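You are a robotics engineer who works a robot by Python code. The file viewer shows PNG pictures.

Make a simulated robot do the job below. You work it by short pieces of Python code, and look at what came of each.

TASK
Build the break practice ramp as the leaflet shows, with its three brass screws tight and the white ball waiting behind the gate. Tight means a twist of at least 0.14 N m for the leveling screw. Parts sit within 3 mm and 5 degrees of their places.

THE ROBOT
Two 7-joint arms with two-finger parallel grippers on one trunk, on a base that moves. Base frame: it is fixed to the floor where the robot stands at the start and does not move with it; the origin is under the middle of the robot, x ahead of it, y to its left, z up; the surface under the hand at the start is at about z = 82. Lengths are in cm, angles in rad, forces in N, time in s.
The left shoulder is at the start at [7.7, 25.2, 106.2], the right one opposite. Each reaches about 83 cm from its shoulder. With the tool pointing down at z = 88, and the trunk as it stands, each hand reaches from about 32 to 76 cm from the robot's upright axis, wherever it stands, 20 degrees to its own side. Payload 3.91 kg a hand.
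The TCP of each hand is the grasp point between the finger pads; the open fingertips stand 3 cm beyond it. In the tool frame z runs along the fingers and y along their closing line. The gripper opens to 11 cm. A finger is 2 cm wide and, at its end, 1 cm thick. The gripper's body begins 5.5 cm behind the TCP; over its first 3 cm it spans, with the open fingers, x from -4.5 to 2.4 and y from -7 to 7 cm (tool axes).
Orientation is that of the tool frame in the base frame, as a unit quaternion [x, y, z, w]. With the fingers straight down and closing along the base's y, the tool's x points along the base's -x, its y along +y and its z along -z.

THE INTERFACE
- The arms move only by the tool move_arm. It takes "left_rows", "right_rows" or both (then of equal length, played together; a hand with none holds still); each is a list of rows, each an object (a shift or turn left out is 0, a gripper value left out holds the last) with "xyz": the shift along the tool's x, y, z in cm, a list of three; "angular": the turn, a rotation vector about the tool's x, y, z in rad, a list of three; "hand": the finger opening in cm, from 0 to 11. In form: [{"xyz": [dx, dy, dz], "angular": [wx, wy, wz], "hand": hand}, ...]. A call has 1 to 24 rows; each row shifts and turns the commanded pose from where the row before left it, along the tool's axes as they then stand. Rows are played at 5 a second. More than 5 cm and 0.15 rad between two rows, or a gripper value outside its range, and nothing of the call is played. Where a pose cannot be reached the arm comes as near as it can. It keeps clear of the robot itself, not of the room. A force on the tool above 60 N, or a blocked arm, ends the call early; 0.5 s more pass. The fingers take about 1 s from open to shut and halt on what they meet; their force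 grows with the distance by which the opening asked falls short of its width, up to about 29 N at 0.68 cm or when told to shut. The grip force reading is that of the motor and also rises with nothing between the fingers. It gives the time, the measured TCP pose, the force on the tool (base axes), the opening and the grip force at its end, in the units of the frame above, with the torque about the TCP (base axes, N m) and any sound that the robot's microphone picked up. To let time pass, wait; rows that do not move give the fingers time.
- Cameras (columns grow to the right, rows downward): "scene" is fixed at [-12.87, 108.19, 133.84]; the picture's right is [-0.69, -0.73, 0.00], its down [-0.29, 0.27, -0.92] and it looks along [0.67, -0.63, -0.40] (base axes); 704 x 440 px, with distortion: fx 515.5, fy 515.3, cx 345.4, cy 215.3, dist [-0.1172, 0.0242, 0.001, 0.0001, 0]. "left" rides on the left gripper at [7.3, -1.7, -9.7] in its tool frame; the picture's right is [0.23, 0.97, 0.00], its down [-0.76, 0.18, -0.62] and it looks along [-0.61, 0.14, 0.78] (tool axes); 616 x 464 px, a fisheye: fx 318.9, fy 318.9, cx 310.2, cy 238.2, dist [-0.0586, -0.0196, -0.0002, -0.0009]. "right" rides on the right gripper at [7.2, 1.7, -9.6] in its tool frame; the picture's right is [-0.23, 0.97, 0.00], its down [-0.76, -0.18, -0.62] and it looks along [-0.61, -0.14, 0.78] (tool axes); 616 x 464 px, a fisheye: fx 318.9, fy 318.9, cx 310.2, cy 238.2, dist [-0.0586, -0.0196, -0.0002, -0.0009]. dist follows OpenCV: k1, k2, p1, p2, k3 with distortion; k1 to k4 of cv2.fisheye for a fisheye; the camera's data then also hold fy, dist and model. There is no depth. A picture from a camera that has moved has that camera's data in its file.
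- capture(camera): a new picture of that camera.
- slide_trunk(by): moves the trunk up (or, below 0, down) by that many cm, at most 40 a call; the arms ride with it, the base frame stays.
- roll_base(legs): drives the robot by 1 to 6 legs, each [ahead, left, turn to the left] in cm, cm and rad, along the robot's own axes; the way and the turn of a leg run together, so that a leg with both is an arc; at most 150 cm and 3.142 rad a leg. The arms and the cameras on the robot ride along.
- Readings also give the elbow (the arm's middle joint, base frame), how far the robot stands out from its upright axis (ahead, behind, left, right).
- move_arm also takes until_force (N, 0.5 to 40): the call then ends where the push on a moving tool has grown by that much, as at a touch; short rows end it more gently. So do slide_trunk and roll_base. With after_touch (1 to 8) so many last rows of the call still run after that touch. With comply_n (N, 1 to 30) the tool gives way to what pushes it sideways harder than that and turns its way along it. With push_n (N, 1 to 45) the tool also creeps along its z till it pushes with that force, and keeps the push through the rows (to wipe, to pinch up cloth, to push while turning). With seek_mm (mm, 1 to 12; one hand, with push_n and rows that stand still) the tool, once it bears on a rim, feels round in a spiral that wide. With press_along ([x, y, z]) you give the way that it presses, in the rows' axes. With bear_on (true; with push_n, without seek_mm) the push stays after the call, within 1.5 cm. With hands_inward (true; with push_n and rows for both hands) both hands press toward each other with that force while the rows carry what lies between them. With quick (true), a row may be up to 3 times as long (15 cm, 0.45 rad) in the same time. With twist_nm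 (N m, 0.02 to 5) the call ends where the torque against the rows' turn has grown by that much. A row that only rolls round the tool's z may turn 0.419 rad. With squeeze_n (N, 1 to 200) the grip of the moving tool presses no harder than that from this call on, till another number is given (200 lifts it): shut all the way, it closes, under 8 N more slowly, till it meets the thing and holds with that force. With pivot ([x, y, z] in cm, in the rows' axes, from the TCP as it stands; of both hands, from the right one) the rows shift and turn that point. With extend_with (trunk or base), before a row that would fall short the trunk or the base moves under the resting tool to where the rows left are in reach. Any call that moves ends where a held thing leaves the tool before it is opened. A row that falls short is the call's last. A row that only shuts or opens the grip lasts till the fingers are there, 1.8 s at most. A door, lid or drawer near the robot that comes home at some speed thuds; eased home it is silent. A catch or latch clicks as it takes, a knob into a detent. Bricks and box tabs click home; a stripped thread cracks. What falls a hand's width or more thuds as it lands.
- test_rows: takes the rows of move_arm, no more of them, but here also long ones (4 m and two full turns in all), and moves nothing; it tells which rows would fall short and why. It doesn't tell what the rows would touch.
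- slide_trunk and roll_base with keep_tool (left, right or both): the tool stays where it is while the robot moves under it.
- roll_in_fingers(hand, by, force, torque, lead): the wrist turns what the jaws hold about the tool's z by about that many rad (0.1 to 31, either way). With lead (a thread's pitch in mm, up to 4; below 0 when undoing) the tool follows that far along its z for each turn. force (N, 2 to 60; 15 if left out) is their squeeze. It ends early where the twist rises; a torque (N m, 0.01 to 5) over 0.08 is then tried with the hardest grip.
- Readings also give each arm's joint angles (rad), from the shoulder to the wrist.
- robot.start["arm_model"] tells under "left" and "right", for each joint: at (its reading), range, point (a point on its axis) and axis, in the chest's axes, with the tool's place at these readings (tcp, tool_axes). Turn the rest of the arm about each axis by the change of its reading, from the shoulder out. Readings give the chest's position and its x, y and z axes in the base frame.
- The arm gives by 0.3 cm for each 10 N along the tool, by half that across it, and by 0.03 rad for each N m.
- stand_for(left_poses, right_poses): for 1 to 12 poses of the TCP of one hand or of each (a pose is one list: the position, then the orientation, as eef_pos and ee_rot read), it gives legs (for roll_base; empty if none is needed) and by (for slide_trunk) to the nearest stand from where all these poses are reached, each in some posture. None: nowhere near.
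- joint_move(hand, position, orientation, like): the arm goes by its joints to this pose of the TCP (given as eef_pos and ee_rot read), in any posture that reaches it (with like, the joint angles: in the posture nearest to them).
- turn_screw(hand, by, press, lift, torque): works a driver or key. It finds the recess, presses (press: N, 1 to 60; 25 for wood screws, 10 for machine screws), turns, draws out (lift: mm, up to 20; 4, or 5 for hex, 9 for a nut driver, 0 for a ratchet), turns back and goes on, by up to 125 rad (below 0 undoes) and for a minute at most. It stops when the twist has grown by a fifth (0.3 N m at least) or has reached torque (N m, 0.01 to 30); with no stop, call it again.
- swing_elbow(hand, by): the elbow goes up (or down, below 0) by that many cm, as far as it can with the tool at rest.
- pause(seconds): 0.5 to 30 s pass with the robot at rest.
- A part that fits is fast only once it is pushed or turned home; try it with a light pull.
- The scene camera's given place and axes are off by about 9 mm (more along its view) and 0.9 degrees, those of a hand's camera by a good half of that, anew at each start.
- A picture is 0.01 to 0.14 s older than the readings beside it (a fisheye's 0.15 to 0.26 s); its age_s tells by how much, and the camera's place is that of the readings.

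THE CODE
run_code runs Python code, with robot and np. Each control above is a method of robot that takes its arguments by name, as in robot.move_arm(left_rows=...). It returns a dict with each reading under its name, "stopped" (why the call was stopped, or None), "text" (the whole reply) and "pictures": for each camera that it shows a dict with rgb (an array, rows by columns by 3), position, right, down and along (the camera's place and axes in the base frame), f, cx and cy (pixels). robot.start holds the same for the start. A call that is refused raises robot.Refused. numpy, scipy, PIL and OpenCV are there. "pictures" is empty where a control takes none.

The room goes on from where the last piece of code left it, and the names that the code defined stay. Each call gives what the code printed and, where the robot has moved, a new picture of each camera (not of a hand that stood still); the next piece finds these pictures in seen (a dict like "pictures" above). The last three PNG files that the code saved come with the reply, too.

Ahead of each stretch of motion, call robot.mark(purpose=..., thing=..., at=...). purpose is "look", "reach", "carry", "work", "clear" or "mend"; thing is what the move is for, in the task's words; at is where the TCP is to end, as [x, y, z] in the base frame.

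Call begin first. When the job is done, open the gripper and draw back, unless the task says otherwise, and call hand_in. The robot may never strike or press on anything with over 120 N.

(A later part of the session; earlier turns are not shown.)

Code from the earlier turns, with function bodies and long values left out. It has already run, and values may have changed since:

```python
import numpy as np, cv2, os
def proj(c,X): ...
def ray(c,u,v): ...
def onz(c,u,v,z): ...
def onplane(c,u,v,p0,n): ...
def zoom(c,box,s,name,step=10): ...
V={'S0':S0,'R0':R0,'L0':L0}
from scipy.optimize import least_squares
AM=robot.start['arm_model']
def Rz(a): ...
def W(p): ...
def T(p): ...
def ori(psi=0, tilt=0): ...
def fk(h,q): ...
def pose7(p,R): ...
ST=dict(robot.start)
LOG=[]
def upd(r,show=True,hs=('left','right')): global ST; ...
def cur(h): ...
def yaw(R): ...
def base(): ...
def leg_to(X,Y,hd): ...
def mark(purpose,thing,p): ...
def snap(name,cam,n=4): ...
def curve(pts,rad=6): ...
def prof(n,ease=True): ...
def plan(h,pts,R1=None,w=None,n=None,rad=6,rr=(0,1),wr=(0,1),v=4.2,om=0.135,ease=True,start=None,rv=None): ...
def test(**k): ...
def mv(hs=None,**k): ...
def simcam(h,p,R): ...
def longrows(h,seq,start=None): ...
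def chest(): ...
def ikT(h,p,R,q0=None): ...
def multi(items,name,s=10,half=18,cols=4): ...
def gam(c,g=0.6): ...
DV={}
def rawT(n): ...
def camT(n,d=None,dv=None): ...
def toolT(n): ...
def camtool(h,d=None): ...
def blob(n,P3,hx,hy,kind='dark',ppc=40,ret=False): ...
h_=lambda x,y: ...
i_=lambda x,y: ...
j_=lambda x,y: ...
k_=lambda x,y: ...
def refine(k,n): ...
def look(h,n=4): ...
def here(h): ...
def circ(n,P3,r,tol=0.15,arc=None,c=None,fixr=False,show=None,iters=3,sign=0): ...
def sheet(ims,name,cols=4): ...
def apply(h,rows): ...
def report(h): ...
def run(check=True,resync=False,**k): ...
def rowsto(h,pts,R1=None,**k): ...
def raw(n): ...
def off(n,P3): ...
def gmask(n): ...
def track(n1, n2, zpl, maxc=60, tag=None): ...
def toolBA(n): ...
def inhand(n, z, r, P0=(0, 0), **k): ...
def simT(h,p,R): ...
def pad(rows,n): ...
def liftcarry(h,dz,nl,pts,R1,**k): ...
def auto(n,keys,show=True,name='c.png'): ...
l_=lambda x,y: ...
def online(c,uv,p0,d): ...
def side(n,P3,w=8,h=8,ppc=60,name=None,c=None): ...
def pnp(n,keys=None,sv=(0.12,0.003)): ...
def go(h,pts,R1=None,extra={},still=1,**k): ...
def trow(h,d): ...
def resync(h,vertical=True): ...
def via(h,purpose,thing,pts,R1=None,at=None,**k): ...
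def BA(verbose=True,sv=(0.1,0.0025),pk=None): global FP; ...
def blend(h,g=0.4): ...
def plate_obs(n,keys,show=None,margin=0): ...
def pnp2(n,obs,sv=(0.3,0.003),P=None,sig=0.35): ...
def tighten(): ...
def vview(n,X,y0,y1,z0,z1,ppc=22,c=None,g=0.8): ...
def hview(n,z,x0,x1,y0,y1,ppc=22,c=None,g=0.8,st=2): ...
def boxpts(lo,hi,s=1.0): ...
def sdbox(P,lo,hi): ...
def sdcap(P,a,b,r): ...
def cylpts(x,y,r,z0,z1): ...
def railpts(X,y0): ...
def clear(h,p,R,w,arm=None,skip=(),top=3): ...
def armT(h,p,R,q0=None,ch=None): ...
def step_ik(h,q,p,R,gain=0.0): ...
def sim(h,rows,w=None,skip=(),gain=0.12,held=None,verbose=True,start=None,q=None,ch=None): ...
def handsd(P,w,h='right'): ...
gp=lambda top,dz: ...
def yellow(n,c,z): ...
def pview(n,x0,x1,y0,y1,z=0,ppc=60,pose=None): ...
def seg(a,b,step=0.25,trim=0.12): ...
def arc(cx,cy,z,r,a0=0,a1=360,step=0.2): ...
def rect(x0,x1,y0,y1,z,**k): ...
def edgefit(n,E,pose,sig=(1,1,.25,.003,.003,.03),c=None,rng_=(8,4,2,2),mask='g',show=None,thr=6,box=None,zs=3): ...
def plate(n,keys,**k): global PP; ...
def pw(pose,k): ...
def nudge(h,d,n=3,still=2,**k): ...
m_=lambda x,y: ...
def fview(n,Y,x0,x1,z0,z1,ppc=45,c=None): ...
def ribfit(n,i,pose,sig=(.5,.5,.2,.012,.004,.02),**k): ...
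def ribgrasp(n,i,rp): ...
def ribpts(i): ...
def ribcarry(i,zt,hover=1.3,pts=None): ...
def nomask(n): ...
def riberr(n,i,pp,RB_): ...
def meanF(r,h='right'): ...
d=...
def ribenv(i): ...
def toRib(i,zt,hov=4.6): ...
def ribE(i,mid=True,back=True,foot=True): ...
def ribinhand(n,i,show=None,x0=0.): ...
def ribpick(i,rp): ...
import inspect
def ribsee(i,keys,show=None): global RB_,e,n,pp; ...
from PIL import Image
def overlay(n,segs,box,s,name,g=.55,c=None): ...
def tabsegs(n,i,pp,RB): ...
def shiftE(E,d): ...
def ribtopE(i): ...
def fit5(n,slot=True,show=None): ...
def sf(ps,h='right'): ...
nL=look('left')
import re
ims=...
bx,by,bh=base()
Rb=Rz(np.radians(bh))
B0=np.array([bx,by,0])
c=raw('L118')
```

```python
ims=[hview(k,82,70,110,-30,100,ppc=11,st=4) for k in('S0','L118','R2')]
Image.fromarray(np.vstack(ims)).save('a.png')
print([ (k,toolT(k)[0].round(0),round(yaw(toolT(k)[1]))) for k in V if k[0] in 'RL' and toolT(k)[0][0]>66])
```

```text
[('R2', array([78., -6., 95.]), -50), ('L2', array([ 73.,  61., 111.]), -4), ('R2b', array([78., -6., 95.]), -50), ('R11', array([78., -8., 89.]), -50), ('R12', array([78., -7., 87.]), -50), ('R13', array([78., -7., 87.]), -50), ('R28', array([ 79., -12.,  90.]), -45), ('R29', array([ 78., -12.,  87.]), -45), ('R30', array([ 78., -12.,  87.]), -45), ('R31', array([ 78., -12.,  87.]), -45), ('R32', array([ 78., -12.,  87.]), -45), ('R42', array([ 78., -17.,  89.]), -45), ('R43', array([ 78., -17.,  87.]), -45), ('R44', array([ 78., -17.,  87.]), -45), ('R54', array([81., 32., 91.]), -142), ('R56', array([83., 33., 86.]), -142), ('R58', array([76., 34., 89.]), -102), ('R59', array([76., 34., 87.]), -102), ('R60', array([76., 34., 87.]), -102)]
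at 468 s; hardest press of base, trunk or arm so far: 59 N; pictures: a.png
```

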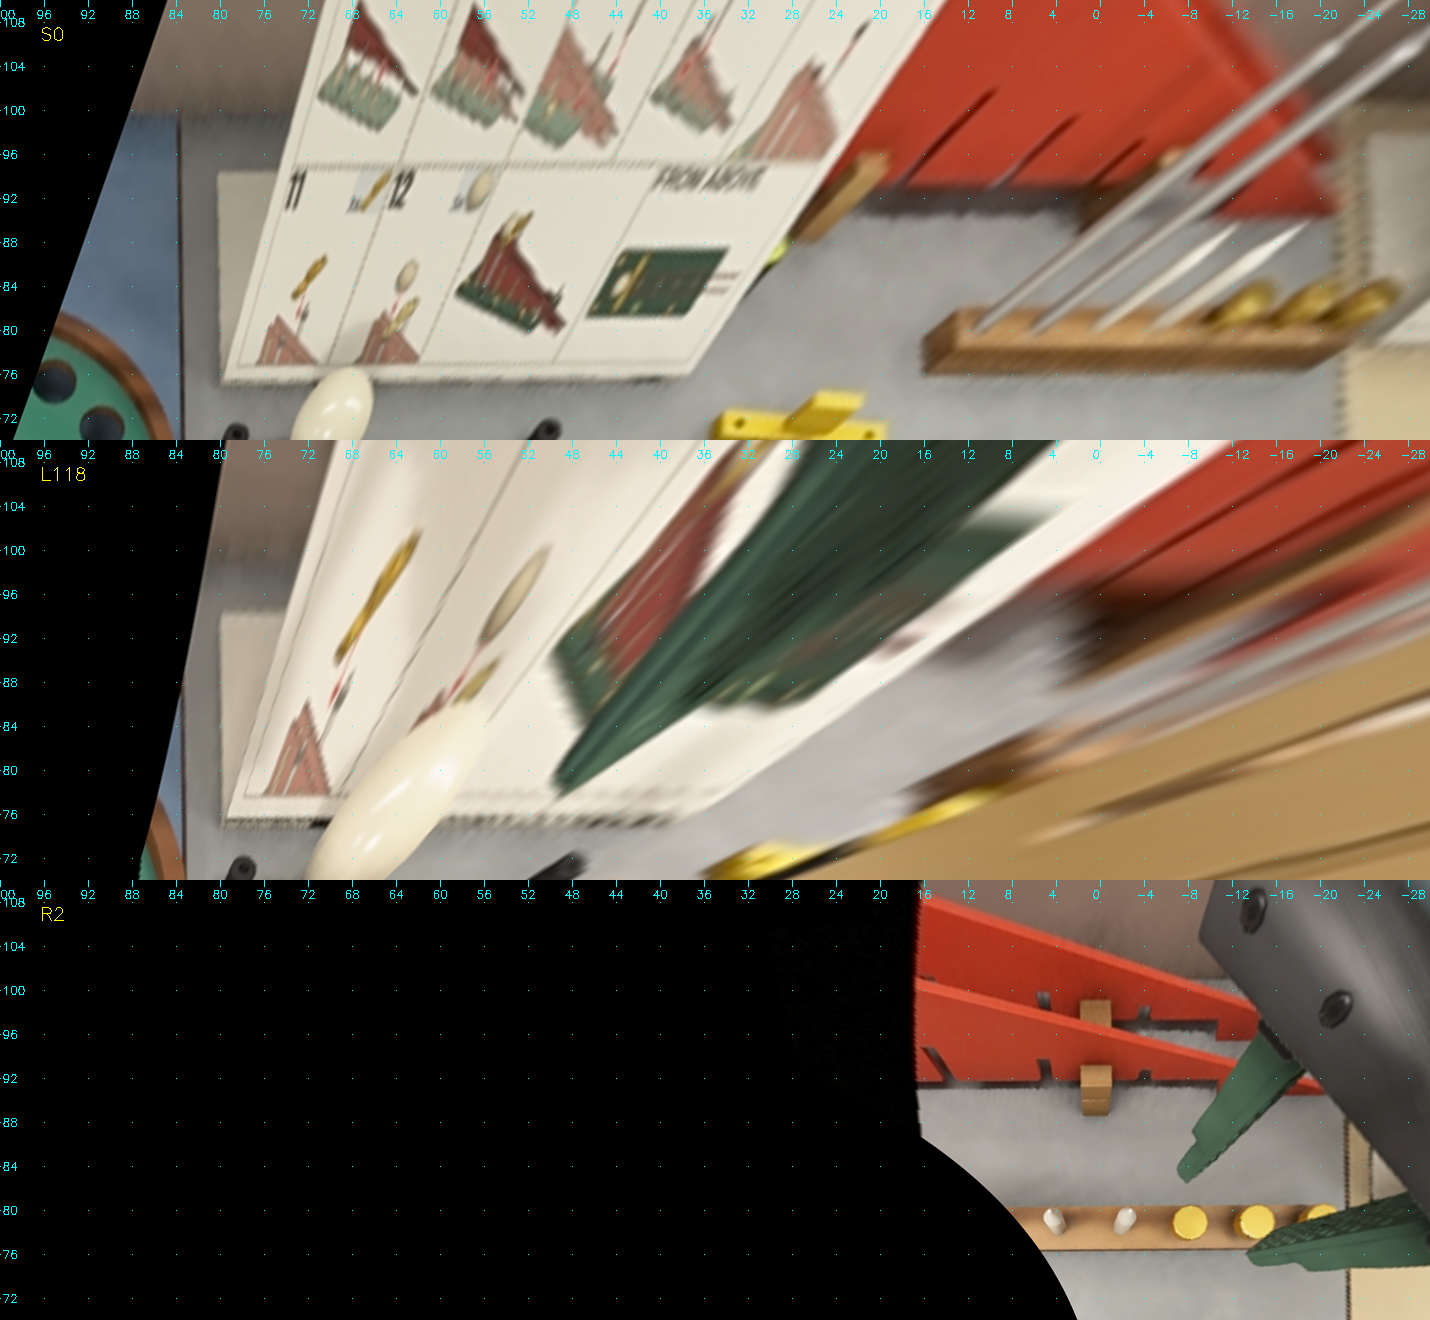

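```python
snap('S6','scene')
a=zoom(gam(V['S0'],.6),(440,60,620,190),6,None,10);b=zoom(gam(V['S6'],.6),(440,0,560,190),5,None,10)
Image.fromarray(a).save('a.png');Image.fromarray(b).save('b.png')
ims=[cv2.resize(gam(V[k],.6)['rgb'] if isinstance(gam(V[k],.6),dict) else gam(V[k],.6),(770,580)) for k in('R42','L2','R54','R58')]
Image.fromarray(np.vstack([np.hstack(ims[:2]),np.hstack(ims[2:])])).save('c.png')
```

```text
at 468 s; hardest press of base, trunk or arm so far: 59 N; pictures: a.png, b.png, c.png
```

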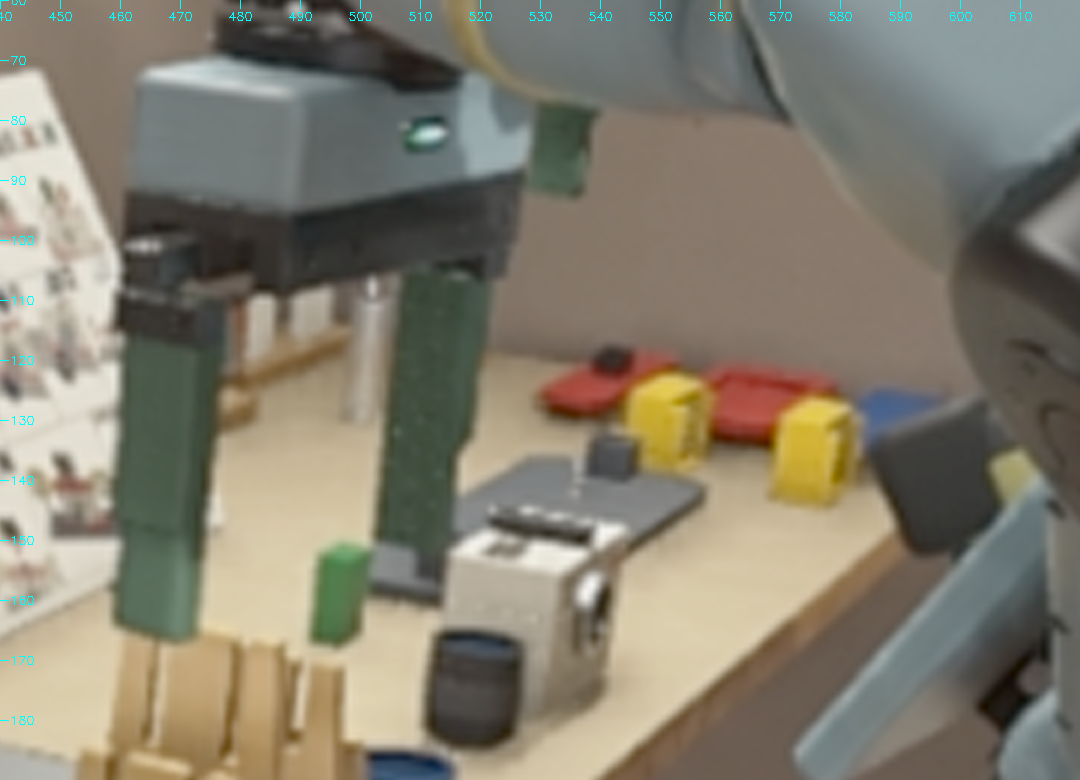

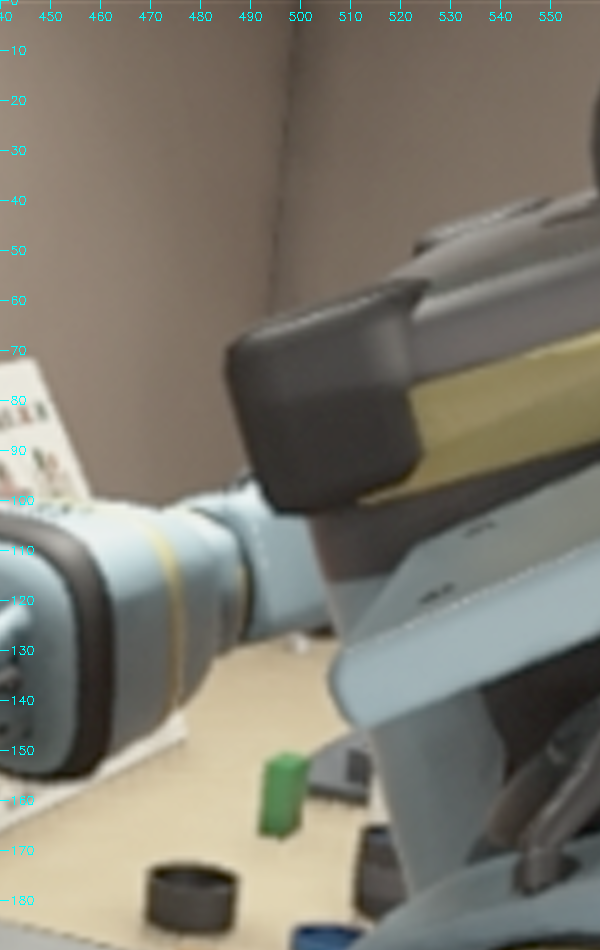

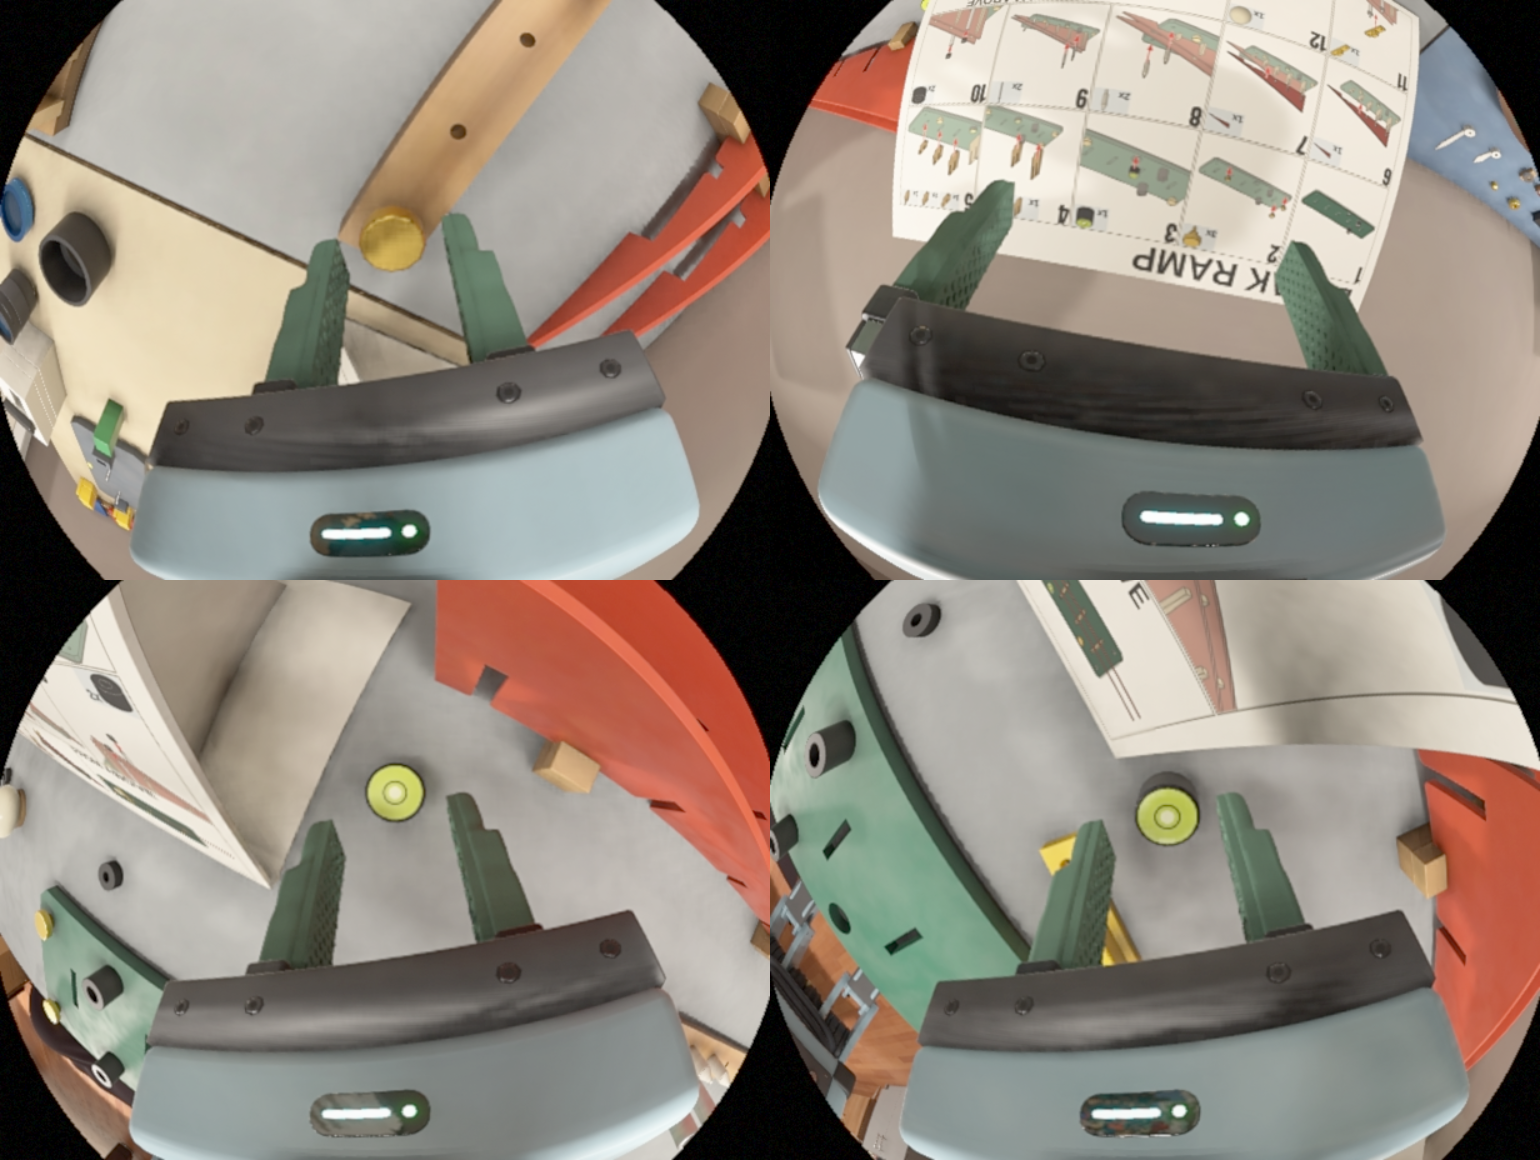

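```python
c=camT('S0')
fl=[onz(c,472,262,0),onz(c,621,306,0)];print('floor junction',np.round(fl,1))
print('bench far end',onz(c,522,118.5,82).round(1),onz(c,598,126,82).round(1),'front edge',onz(c,590,149,82).round(1),onz(c,540,189,82).round(1))
for Yw in(np.mean([f[1] for f in fl]),):
    for uv in((499,2),(497.3,27),(494.5,58)):print(onplane(c,*uv,[0,Yw,0],np.array([0,1.,0])).round(1))
print(c['position'])
print('back edge',onz(c,26,301,82).round(1),onz(c,368,157.5,82).round(1))
print({k:(np.round(AM[k]['point'],1)) for k in('right',)});print(AM['right']['range'])
q=ST['right_joint angles'];cp,ca=chest();print((cp+fk('right',q)[2]@ca.T).round(1))
```

```text
floor junction [[ 101.8 -128.     0. ]
 [  24.7 -132.4    0. ]]
bench far end [  84.5 -127.    82. ] [  52.4 -137.5   82. ] front edge [ 45.1 -94.1  82. ] [ 45.3 -37.4  82. ]
[ 102.8 -130.2  133.1]
[ 102.5 -130.2  122. ]
[ 102.5 -130.2  107.8]
[  3.27987795 107.80489265 133.76842964]
back edge [99.  83.7 82. ] [102.7 -30.   82. ]
{'right': array([[  2. , -18.2,   0. ],
       [  2. , -25.2,   0. ],
       [  7.1, -25.7,   8.5],
       [ 18.3, -24. ,  29.1],
       [ 18.7, -16. ,  35.6],
       [ 15.9,   2.8,  44.3],
       [ 18.8,   2.8,  39.6]])}
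[[-1.15192, 2.96706], [-0.40143, 2.56563], [-2.56563, 2.56563], [0.03491, 2.51327], [-2.86234, 2.86234], [-2.00713, 2.00713], [-3.00197, 3.00197]]
[[ 20.6  19.3 118.3]
 [ 22.2  12.4 118.3]
 [ 28.7   5.1 116.3]
 [ 45.8 -10.  110.7]
 [ 51.1  -1.4 108.6]
 [ 56.5  18.6 106.3]
 [ 56.5  18.6 100.8]]
at 468 s; hardest press of base, trunk or arm so far: 59 N; pictures: none, as the robot has not moved
```

```python
ct=camtool('right')
Image.fromarray(zoom(gam(V['R111'],.55),(90,250,580,464),3,None,20)).save('a.png')
for uv in((135,321),(506,265),(121,375),(531,325),(105,420),(559,400)):
    print(uv,'z=-5.5',onplane(ct,*uv,[0,0,-5.5],np.array([0,0,1.])).round(2),'x=2.4',onplane(ct,*uv,[2.4,0,0],np.array([1.,0,0])).round(2))
ims=[hview(k,82,86,106,-24,12,ppc=36,st=2) for k in('R2','R11')]
Image.fromarray(np.vstack(ims)).save('b.png')
```

```text
(135, 321) z=-5.5 [ 2.21 -5.49 -5.5 ] x=2.4 [ 2.4  -5.26 -5.66]
(506, 265) z=-5.5 [ 2.11  5.61 -5.5 ] x=2.4 [ 2.4   5.42 -5.74]
(121, 375) z=-5.5 [ -1.93 -10.13  -5.5 ] x=2.4 [ 2.4  -5.07 -7.67]
(531, 325) z=-5.5 [-1.88  7.96 -5.5 ] x=2.4 [ 2.4   5.3  -7.66]
(105, 420) z=-5.5 [-14.12 -25.2   -5.5 ] x=2.4 [ 2.4  -5.28 -9.26]
(559, 400) z=-5.5 [-27.09  24.09  -5.5 ] x=2.4 [ 2.4   5.37 -9.74]
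at 468 s; hardest press of base, trunk or arm so far: 59 N; pictures: a.png, b.png
```

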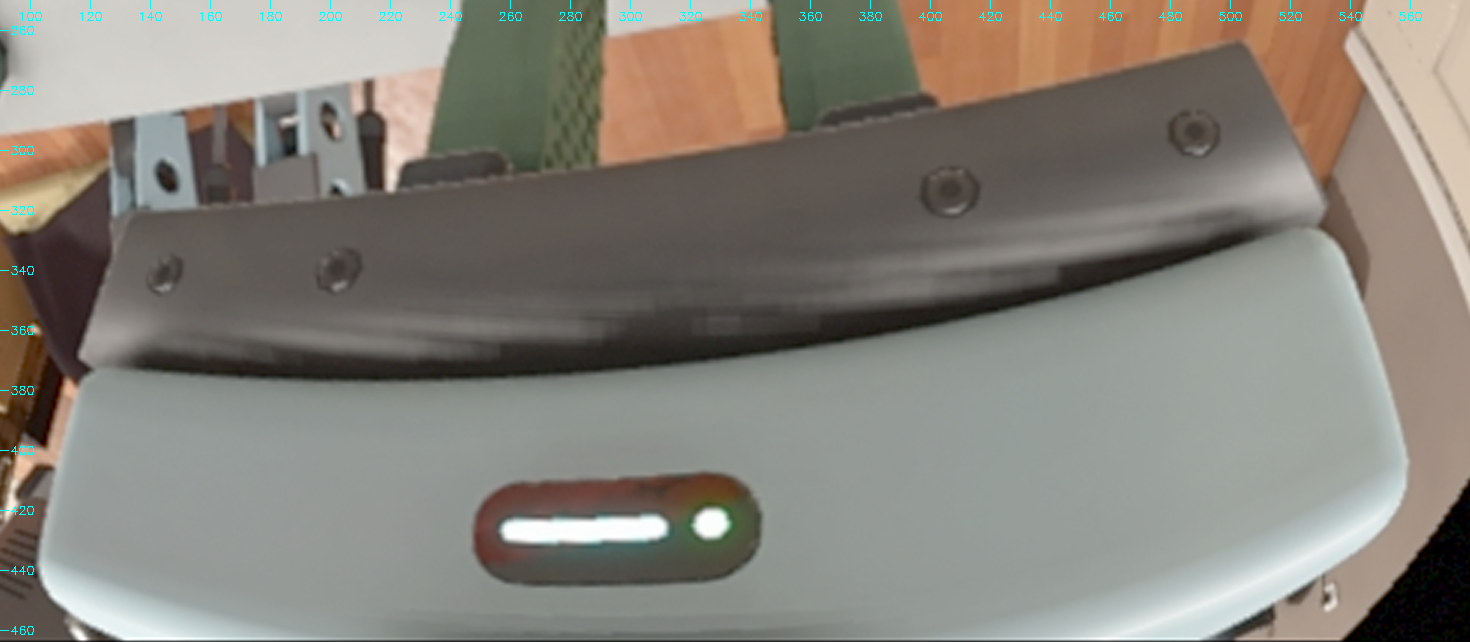

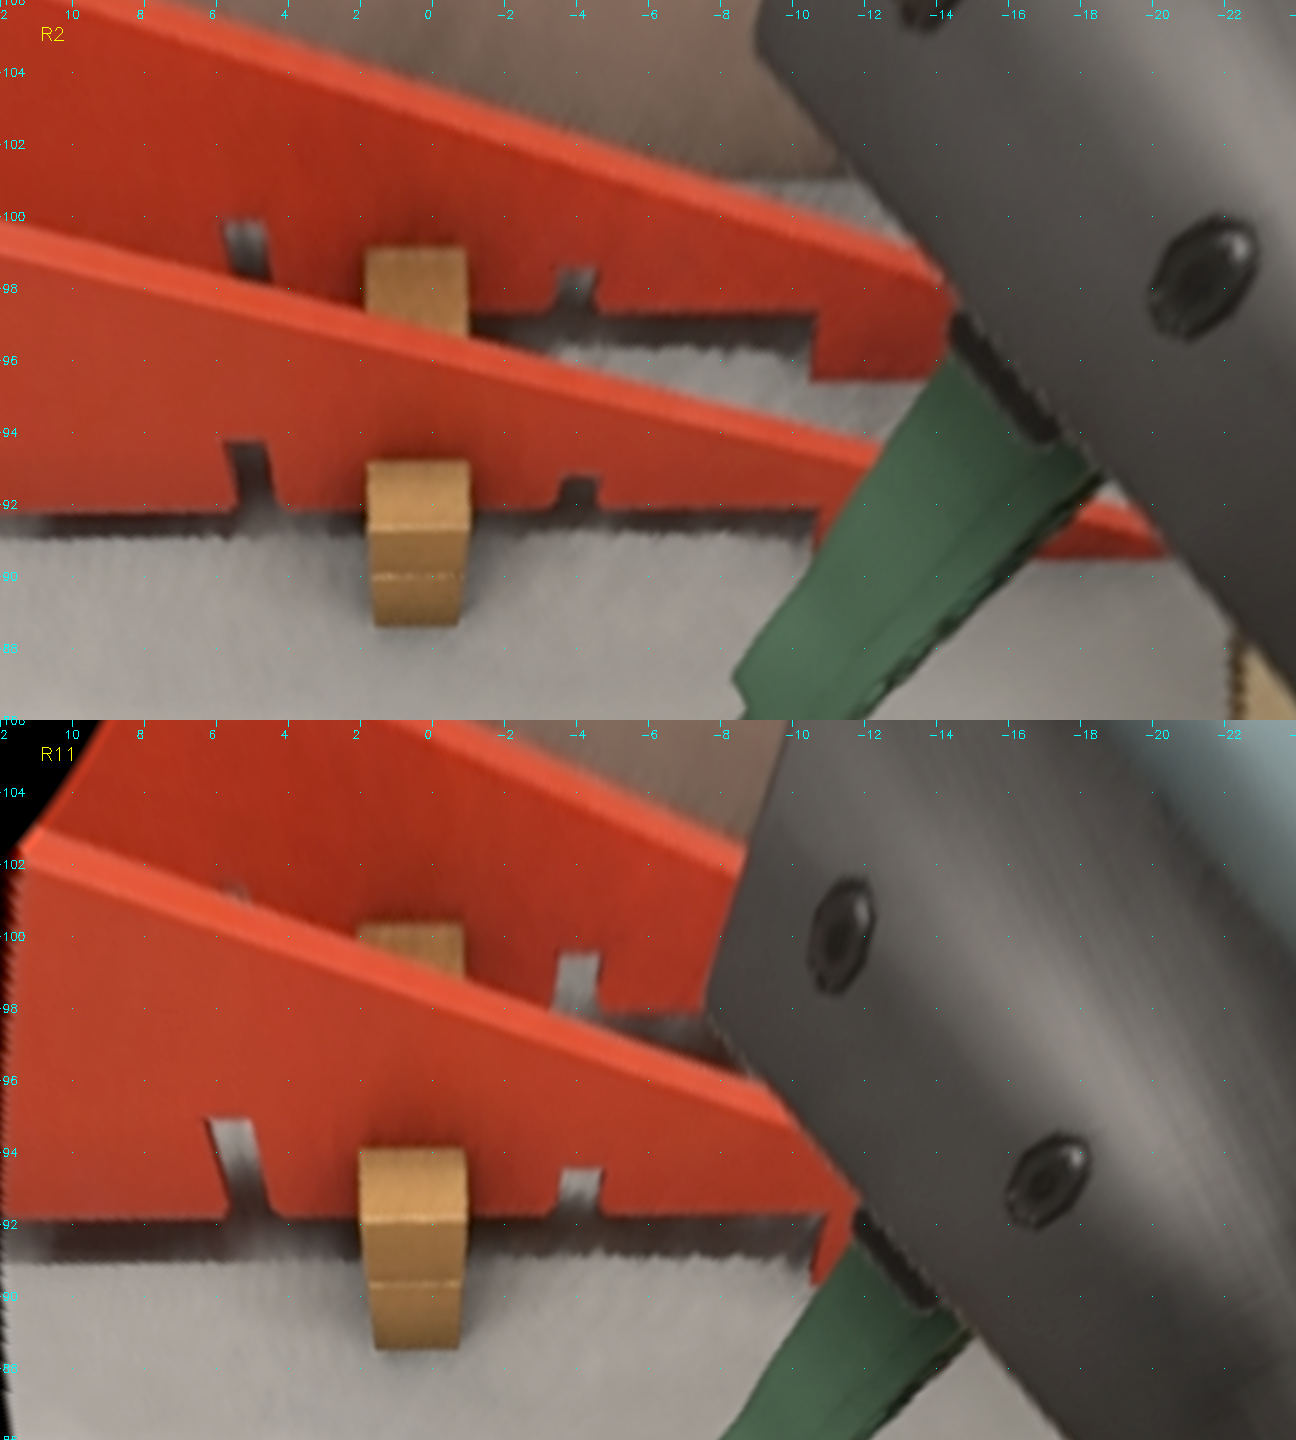

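```python
c=camT('S0')
def f(x):
    return np.r_[proj(c,T([x[0],x[1]+x[3],x[2]]))[0]-[575,441],proj(c,T([x[0],-x[1]+x[3],x[2]]))[0]-[613,397],x[3]*10]
print(least_squares(f,[20,10,60,0]).x.round(1))
Image.fromarray(zoom(gam(V['S0'],.6),(520,300,704,440),7,None,10)).save('a.png')
# legs seen from right hand views now
c=raw('R111')
for nm,uv in dict(l_out=(127,300),l_hole=(146,309),r_hole=(200,290),r_out=(210,300)).items():
    d=ray(c,*uv);o=Rb.T@(c['position']-B0);d=Rb.T@d
    print(nm,[(o+d*(z-o[2])/d[2]).round(1) for z in(65,70,75)])
c=raw('L118')
for nm,uv in dict(h1=(132,37),h2=(111,57),h3=(92,75)).items():
    d=ray(c,*uv);o=Rb.T@(c['position']-B0);d=Rb.T@d
    print(nm,[(o+d*(y-o[1])/d[1]).round(1) for y in(12,10,8)])
```

```text
[11.9 10.6 40.7  0. ]
l_out [array([14.5, -5.4, 65. ]), array([ 17.8, -13. ,  70. ]), array([ 21.1, -20.5,  75. ])]
l_hole [array([10.6, -8. , 65. ]), array([ 14.5, -15.2,  70. ]), array([ 18.3, -22.3,  75. ])]
r_hole [array([ 10.5, -24.2,  65. ]), array([ 14.4, -29.1,  70. ]), array([ 18.3, -34.1,  75. ])]
r_out [array([  7.6, -24.2,  65. ]), array([ 11.9, -29.1,  70. ]), array([ 16.1, -34.1,  75. ])]
h1 [array([17.3, 12. , 69.1]), array([15.7, 10. , 67.6]), array([14.2,  8. , 66.1])]
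h2 [array([15.1, 12. , 72.8]), array([13.4, 10. , 71.5]), array([11.7,  8. , 70.2])]
h3 [array([12.8, 12. , 75.9]), array([11. , 10. , 74.8]), array([ 9.1,  8. , 73.7])]
at 468 s; hardest press of base, trunk or arm so far: 59 N; pictures: a.png
```

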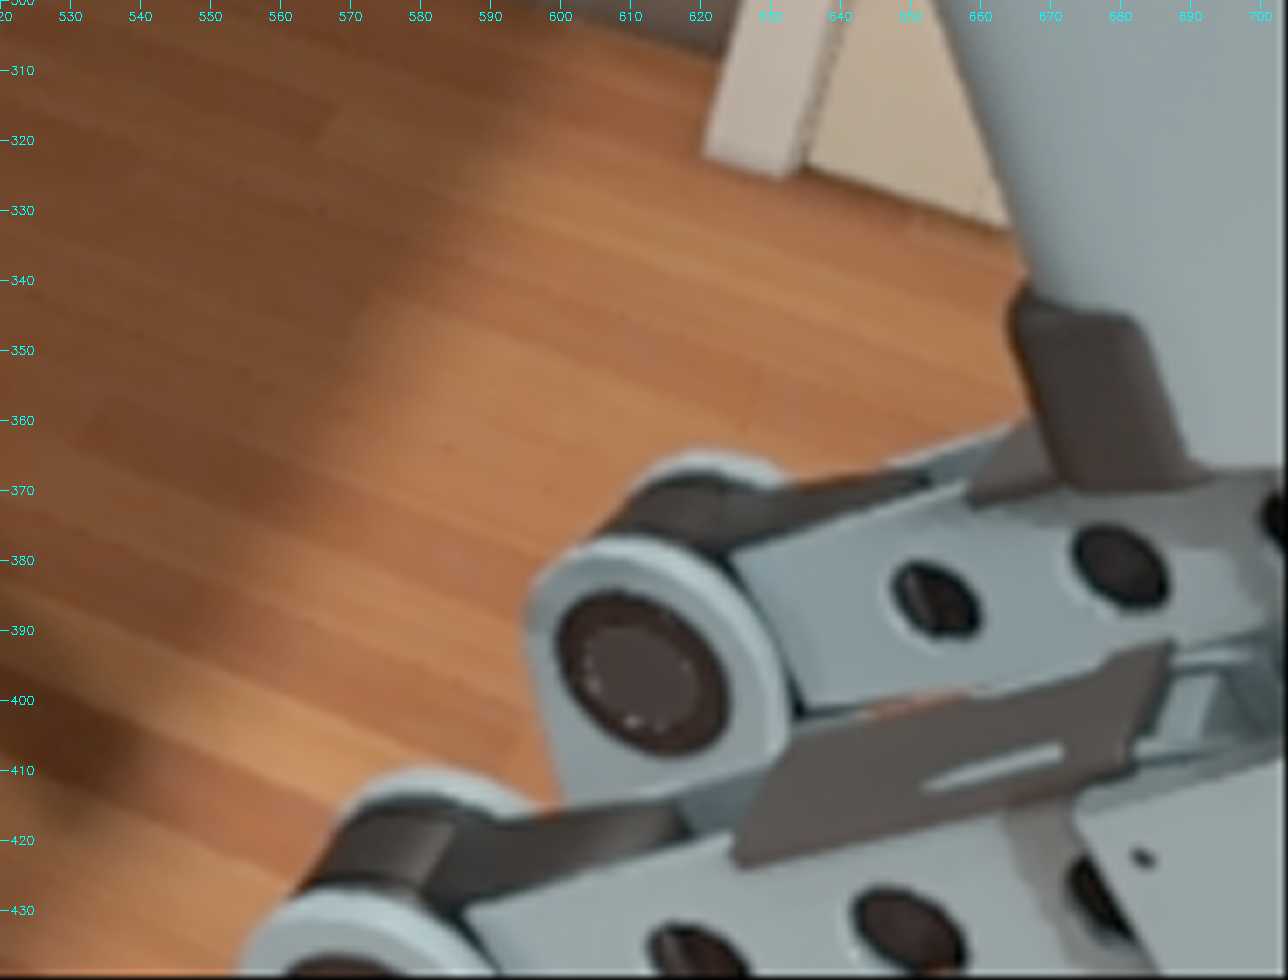

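```python
cp0,ca0=chest();bx,by,bh=base();B0=np.array([bx,by,0]);Rb=Rz(np.radians(bh));CPL=Rb.T@(cp0-B0);CAL=Rb.T@ca0
def chestat(X,Y,hd,dz=0):
    R=Rz(np.radians(hd));return np.array([X,Y,dz])+R@CPL,R@CAL
Rr=ori(-90)
PS=[([56.3,18.6,95],ori(180)),([70,17,108],ori(-135)),([90.5,17,100],Rr),([90.5,17,91.5],Rr),([95.6,17,91.5],Rr),([95.6,17,98],Rr),([84,17,110],Rr),([70,20,110],Rr),([57.7,39.3,105],Rr),([57.7,39.3,91.7],Rr),([54.1,39.3,91.7],Rr),([54.1,39.3,105],Rr)]
res=[]
for X in(18,21,24,27):
  for Y in(26,32,38):
    for hd in(15,25,35,45):
        ch=chestat(X,Y,hd);q=ST['right_joint angles'];out=[]
        for p,R in PS:
            q,err,mg,pts=armT('right',p,R,q,ch);out.append((err,mg,q[3],pts[3][2]))
        o=np.array(out);res.append((X,Y,hd,o[:,0].max().round(2),o[:,1].min().round(2),o[:,2].min().round(2),o[:,2].max().round(2),o[:,3].min().round(0)))
for r_ in res:
    if r_[3]<0.1:print(*r_)
```

```text
18 26 25 0.0 0.05 0.39 2.47 114.0
21 32 15 0.0 0.02 0.29 2.5 114.0
24 26 15 0.0 0.03 0.68 2.49 115.0
at 468 s; hardest press of base, trunk or arm so far: 59 N; pictures: none, as the robot has not moved
```

```python
def shoulder(ch,h='right'):return ch[0]+ch[1]@np.array([2,-25.2 if h=='right' else 25.2,0])
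def wrist(p,R):return np.array(p)-R[:,2]*18.95
# distance as a function of elbow angle
for q4 in(0.03,.3,.5,.7,1.0,2.0,2.2,2.3,2.4,2.5):
    q=np.array(ST['right_joint angles']);q[3]=q4;pts=fk('right',q)[2];print(q4,np.linalg.norm(pts[5]-pts[1]).round(1),end='; ')
print()
res=[]
for X in np.arange(14,30,1.):
  for Y in np.arange(10,56,2.):
    for hd in np.arange(-10,61,5.):
        s=shoulder(chestat(X,Y,hd));d=[np.linalg.norm(wrist(p,R)-s) for p,R in PS[2:]]
        res.append((min((62.0-max(d))/1.0,(min(d)-32)/2),X,Y,hd,round(min(d),1),round(max(d),1),s.round(1)))
res.sort(key=lambda r:-r[0])
for r_ in res[:12]:print(*r_)
```

```text
0.03 64.1; 0.3 64.2; 0.5 63.5; 0.7 62.2; 1.0 59.1; 2.0 39.7; 2.2 34.5; 2.3 31.7; 2.4 28.9; 2.5 26.0; 
3.9850051060666125 29.0 12.0 25.0 40.0 58.0 [ 44.2  -8.6 118.3]
3.9657944760751285 28.0 10.0 30.0 39.9 57.6 [ 44.9  -9.2 118.3]
3.8620891571039557 25.0 10.0 35.0 39.7 58.1 [ 43.5  -7.7 118.3]
3.6558312189313433 29.0 10.0 30.0 39.3 56.7 [ 45.9  -9.2 118.3]
3.6197507121345076 28.0 14.0 25.0 39.2 58.0 [ 43.2  -6.6 118.3]
3.5755131954695933 27.0 12.0 30.0 39.2 57.6 [ 43.9  -7.2 118.3]
3.5353720809634837 27.0 10.0 30.0 40.6 58.5 [ 43.9  -9.2 118.3]
3.5327006312159845 26.0 10.0 35.0 39.1 57.2 [ 44.5  -7.7 118.3]
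3.527278634776753 24.0 12.0 35.0 39.1 58.2 [ 42.5  -5.7 118.3]
3.5117023591348797 29.0 16.0 20.0 39.3 58.5 [ 42.3  -5.9 118.3]
3.5056943888389043 26.0 12.0 30.0 39.8 58.5 [ 42.9  -7.2 118.3]
3.468328120417027 23.0 10.0 40.0 38.9 57.9 [ 43.   -6.  118.3]
at 468 s; hardest press of base, trunk or arm so far: 59 N; pictures: none, as the robot has not moved
```

```python
def emul(X,Y,hd,seq):
    bx,by,bh=base();Rq=Rz(np.radians(bh-hd));return [(np.array([bx,by,0])+Rq@(np.array(p,float)-[X,Y,0]),Rq@R) for p,R in seq]
def ride(X,Y,hd,p,R):
    bx,by,bh=base();Rq=Rz(np.radians(hd-bh));return np.array([X,Y,0])+Rq@(p-[bx,by,0]),Rq@R
for S_ in((25,18,27),(24,16,30)):
    print(S_,'left rides to',ride(*S_,*cur('left'))[0].round(1),round(yaw(ride(*S_,*cur('left'))[1])),'right',ride(*S_,np.array([56.3,18.6,107]),Rr)[0].round(1))
    seq=[([56.3,18.6,107],ori(-105))]+emul(*S_,PS[2:])
    print(robot.test_rows(right_rows=longrows('right',seq))['text'])
    ch=chestat(*S_);q=ST['right_joint angles']
    for p,R in PS[2:]:
        q,err,mg,pts=armT('right',p,R,q,ch);print(p,q.round(2),round(err,2),pts[3].round(0),clear('right',np.array(p),R,2.0,pts,skip=('railN','railF','wall'),top=2))
    # left-hand sweep during the drive
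    bx,by,bh=base();best=[]
    lg=leg_to(*S_)
    for f in np.linspace(0,1,11):
        th=lg[2]*f;Vm=np.eye(2) if abs(th)<1e-6 else np.array([[np.sin(th),-(1-np.cos(th))],[1-np.cos(th),np.sin(th)]])/th
        d=Rz(np.radians(bh))[:2,:2]@Vm@np.array(lg[:2])*f
        p,R=ride(bx+d[0],by+d[1],bh+np.degrees(th),*cur('left'));best.append(clear('left',p,R,11,top=1)[0])
    print(lg,best)
```

```text
(25, 18, 27) left rides to [50.5 69.1 93.8] -65 right [ 72.4  12.3 107. ]
every row is in reach
[90.5, 17, 100] [ 1.98  0.77 -1.6   1.38 -1.55  1.57 -0.48] 0.0 [ 74.  -9. 119.] [(7.5, 'posts'), (11.0, 'leaf')]
[90.5, 17, 91.5] [ 1.84  0.75 -1.64  1.35 -1.62  1.42 -0.49] 0.0 [ 74.  -8. 115.] [(4.8, 'posts'), (7.6, 'blocks')]
[95.6, 17, 91.5] [ 1.84  0.64 -1.63  1.05 -1.59  1.42 -0.68] 0.0 [ 74.  -5. 115.] [(7.6, 'blocks'), (8.5, 'arm-posts')]
[95.6, 17, 98] [ 1.96  0.66 -1.65  1.08 -1.53  1.52 -0.67] 0.0 [ 74.  -5. 119.] [(10.6, 'posts'), (11.9, 'blocks')]
[84, 17, 110] [ 2.24  0.83 -1.67  1.63 -1.37  1.67 -0.3 ] 0.0 [ 72. -11. 125.] [(8.2, 'posts'), (16.4, 'leaf')]
[70, 20, 110] [ 2.28  0.81 -1.63  2.06 -1.28  1.63  0.16] 0.0 [ 72. -11. 126.] [(10.2, 'posts'), (21.1, 'R4')]
[57.7, 39.3, 105] [ 2.21  0.14 -1.67  1.78 -1.33  1.46  0.52] 0.0 [ 70.  11. 127.] [(10.0, 'R2'), (12.3, 'R3')]
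[57.7, 39.3, 91.7] [ 1.94  0.12 -1.79  1.77 -1.62  1.36  0.56] 0.0 [ 71.  12. 117.] [(2.8, 'R2'), (3.2, 'R3')]
[54.1, 39.3, 91.7] [ 1.93  0.07 -1.78  1.82 -1.64  1.37  0.66] 0.0 [ 70.  14. 117.] [(2.8, 'R2'), (3.2, 'R3')]
[54.1, 39.3, 105] [ 2.21  0.09 -1.64  1.83 -1.33  1.46  0.63] 0.0 [ 70.  13. 127.] [(10.0, 'R2'), (12.3, 'R3')]
[6.440573532210614, -21.306935517138857, 0.249591884457987] [(8.6, 'ball'), (8.2, 'ball'), (7.9, 'ball'), (7.5, 'ball'), (7.3, 'ball'), (7.1, 'ball'), (6.9, 'ball'), (6.8, 'ball'), (6.8, 'ball'), (6.9, 'ball'), (7.0, 'ball')]
(24, 16, 30) left rides to [46.8 68.4 93.8] -62 right [ 71.7  12.8 107. ]
every row is in reach
[90.5, 17, 100] [ 1.98  0.79 -1.59  1.36 -1.55  1.57 -0.47] 0.0 [ 74.  -9. 119.] [(7.5, 'posts'), (11.0, 'leaf')]
[90.5, 17, 91.5] [ 1.84  0.77 -1.63  1.33 -1.62  1.42 -0.48] 0.0 [ 74.  -8. 115.] [(4.8, 'posts'), (7.6, 'blocks')]
[95.6, 17, 91.5] [ 1.84  0.66 -1.62  1.02 -1.59  1.42 -0.68] 0.0 [ 74.  -5. 115.] [(7.6, 'blocks'), (8.5, 'arm-posts')]
[95.6, 17, 98] [ 1.96  0.68 -1.64  1.06 -1.53  1.52 -0.67] 0.0 [ 74.  -5. 118.] [(10.6, 'posts'), (11.9, 'blocks')]
[84, 17, 110] [ 2.24  0.85 -1.67  1.61 -1.37  1.68 -0.28] 0.0 [ 73. -11. 125.] [(8.2, 'posts'), (16.4, 'leaf')]
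[70, 20, 110] [ 2.28  0.82 -1.63  2.04 -1.29  1.63  0.18] 0.0 [ 73. -11. 126.] [(10.2, 'posts'), (21.1, 'R4')]
[57.7, 39.3, 105] [ 2.2   0.16 -1.67  1.73 -1.33  1.47  0.51] 0.0 [ 70.  11. 126.] [(10.0, 'R2'), (12.3, 'R3')]
[57.7, 39.3, 91.7] [ 1.94  0.14 -1.78  1.72 -1.62  1.36  0.54] 0.0 [ 71.  12. 117.] [(2.8, 'R2'), (3.2, 'R3')]
[54.1, 39.3, 91.7] [ 1.93  0.09 -1.78  1.77 -1.64  1.37  0.65] 0.0 [ 70.  13. 117.] [(2.8, 'R2'), (3.2, 'R3')]
[54.1, 39.3, 105] [ 2.2   0.11 -1.65  1.79 -1.34  1.47  0.61] 0.0 [ 69.  13. 126.] [(10.0, 'R2'), (12.3, 'R3')]
[4.221889360491685, -22.998510109134852, 0.30195176201781687] [(8.6, 'ball'), (8.5, 'ball'), (8.5, 'ball'), (8.6, 'ball'), (8.7, 'ball'), (8.9, 'ball'), (9.1, 'ball'), (9.4, 'ball'), (9.7, 'ball'), (10.1, 'ball'), (9.7, 'screws')]
at 468 s; hardest press of base, trunk or arm so far: 59 N; pictures: scene
```

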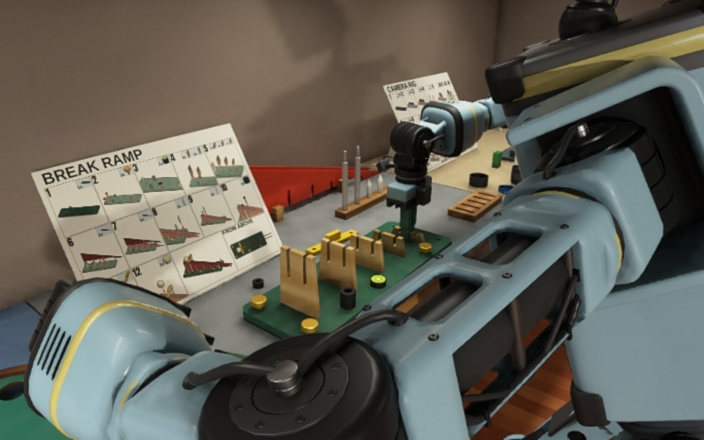

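```python
PP=(np.array([55.65,54.1,83.96]),Rz(0.0165))
mark('clear','rib 5',[56.3,18.6,107])
run(right_rows=[{'hand':2.4}],check=False); ribenv(5)
resync('right',True)
rows=rowsto('right',[[56.3,18.6,93],[57,18.6,107]],ori(-104.3),rad=3,rr=(0.18,1),v=3.6)
sim('right',rows,gain=0)
run(right_rows=rows)
S_=(25,18,27)
mark('reach','rail',[72.4,12.3,107])
r=robot.roll_base(legs=[leg_to(*S_)]); upd(r); print(base())
nR=look('right'); nL=look('left'); DV[nL]=DV['L15'].copy(); print(nR,nL)
```

```text
t 468.8 stopped: None
  right T [56.41 18.74 87.33] yaw -179.0 z [-0.002  0.    -1.   ] F [-0.4 -0.2  0.1] M [-0.02  0.    0.02] w 2.4 g 0.1 q [ 1.53  1.03 -1.48  2.11 -1.88  1.46  1.29] el [ 46. -10. 111.]
  | right joints allow a turn about the tool's z of: [1.745, -4.363]
  | hardest press of base, trunk or arm so far: 59 N
  | stops so far: 1
  seen [56.2  18.61 87.22] cmd [56.32 18.63 87.34] d [-0.12 -0.02 -0.12] eef d [ 0.09  0.11 -0.01] rot d [-0.0001  0.0043 -0.0011]
15 rows; clear [(0.7, 'R5', 0), (4.6, 'screws', 0), (4.8, 'R4', 0), (9.0, 'R3', 0), (10.9, 'gate', 0), (11.0, 'posts', 0)] q [ 1.91  1.03 -1.27  2.14 -1.44  1.81  0.02] elbow end [ 47. -10. 118.] min z 111.0
t 472.1 stopped: None
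  right T [ 57.15  18.76 106.85] yaw -104.3 z [ 0.002  0.004 -1.   ] F [-0.3  0.9  0.6] M [-0.02  0.   -0.03] w 2.4 g 0.1 q [ 1.9   1.03 -1.25  2.13 -1.45  1.81  0.02] el [ 48. -10. 118.]
  | right joints allow a turn about the tool's z of: [2.967, -2.967]
  | hardest press of base, trunk or arm so far: 59 N
  | stops so far: 1
  seen [ 57.2   18.66 106.9 ] cmd [ 57.   18.6 107. ] d [ 0.2   0.06 -0.1 ] eef d [ 0.15  0.16 -0.15] rot d [ 0.0008 -0.0008  0.0027]
t 474.5 stopped: None
  left T [50.71 68.65 93.83] yaw -64.7 z [ 0.328 -0.691 -0.645] F [0.  0.2 0.1] M [0.   0.01 0.  ] w 10.99 g 0.0 q [ 1.42  1.24 -1.25  1.6   2.29 -1.21 -1.51] el [ 15.  75. 112.]
  right T [ 73.39  12.39 106.85] yaw -90.1 z [-0.001  0.002 -1.   ] F [ 0.6 -0.8 -0.5] M [0.01 0.02 0.  ] w 2.4 g 0.1 q [ 1.9   1.03 -1.25  2.13 -1.45  1.81  0.02] el [ 71. -17. 118.]
  | hardest press of base, trunk or arm so far: 59 N
  | stops so far: 1
(np.float64(24.957161838156814), np.float64(17.746021328287902), np.float64(27.367157975189535))
R119 L120
at 474 s; hardest press of base, trunk or arm so far: 59 N; pictures: scene, right, left
```

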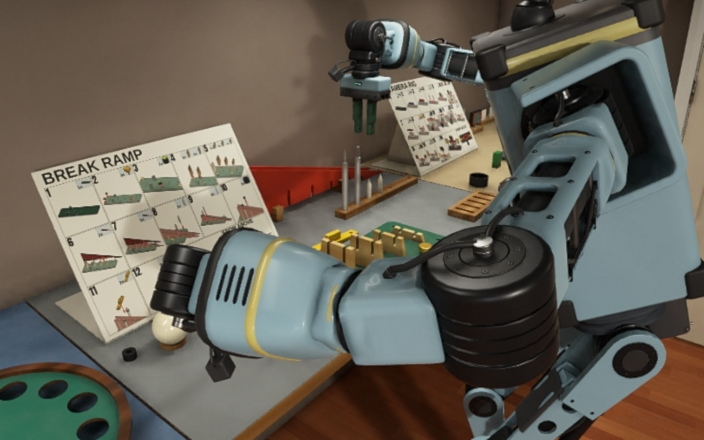

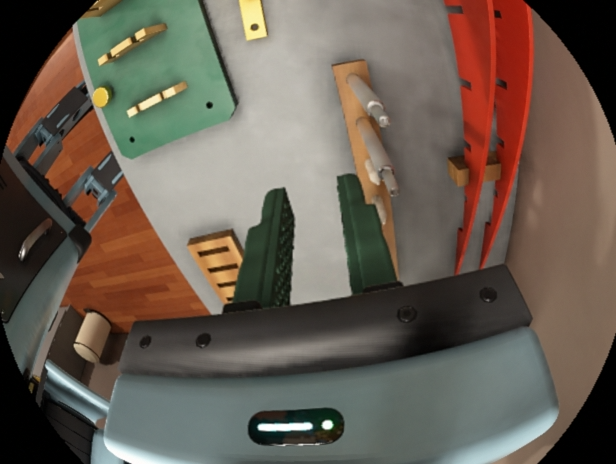

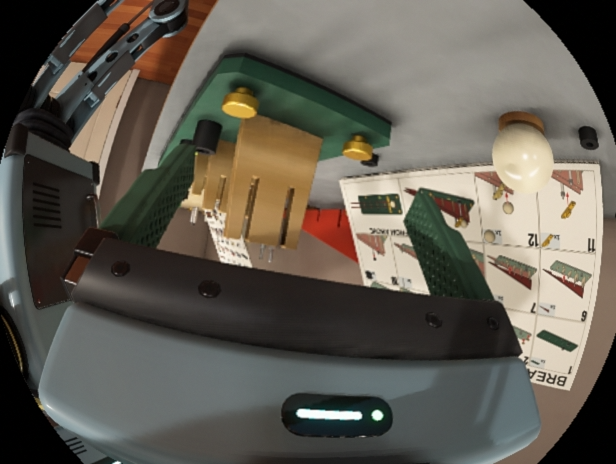

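```python
resync('right',True);resync('left',False)
pp=plate(nR,['pF','pN','right',seg([8.5,-40,0],[8.5,-26,0],1),seg([-8.5,-40,0],[-8.5,-26,0],1)],show=None)
a=hview(nR,82,84,106,-24,30,ppc=26,st=2,c=raw(nR))
b=vview(nR,90.2,-24,30,80,98,ppc=26,c=raw(nR))
Image.fromarray(np.vstack([a,b])).save('a.png')
```

```text
fit R119 n 80 med 0.11 in 0.97 o [55.85 54.11 83.93] rot [ 0.0003 -0.      0.0204] sd [0.102 0.026 0.123] [0.0027 0.0029 0.0028]
at 474 s; hardest press of base, trunk or arm so far: 59 N; pictures: a.png
```

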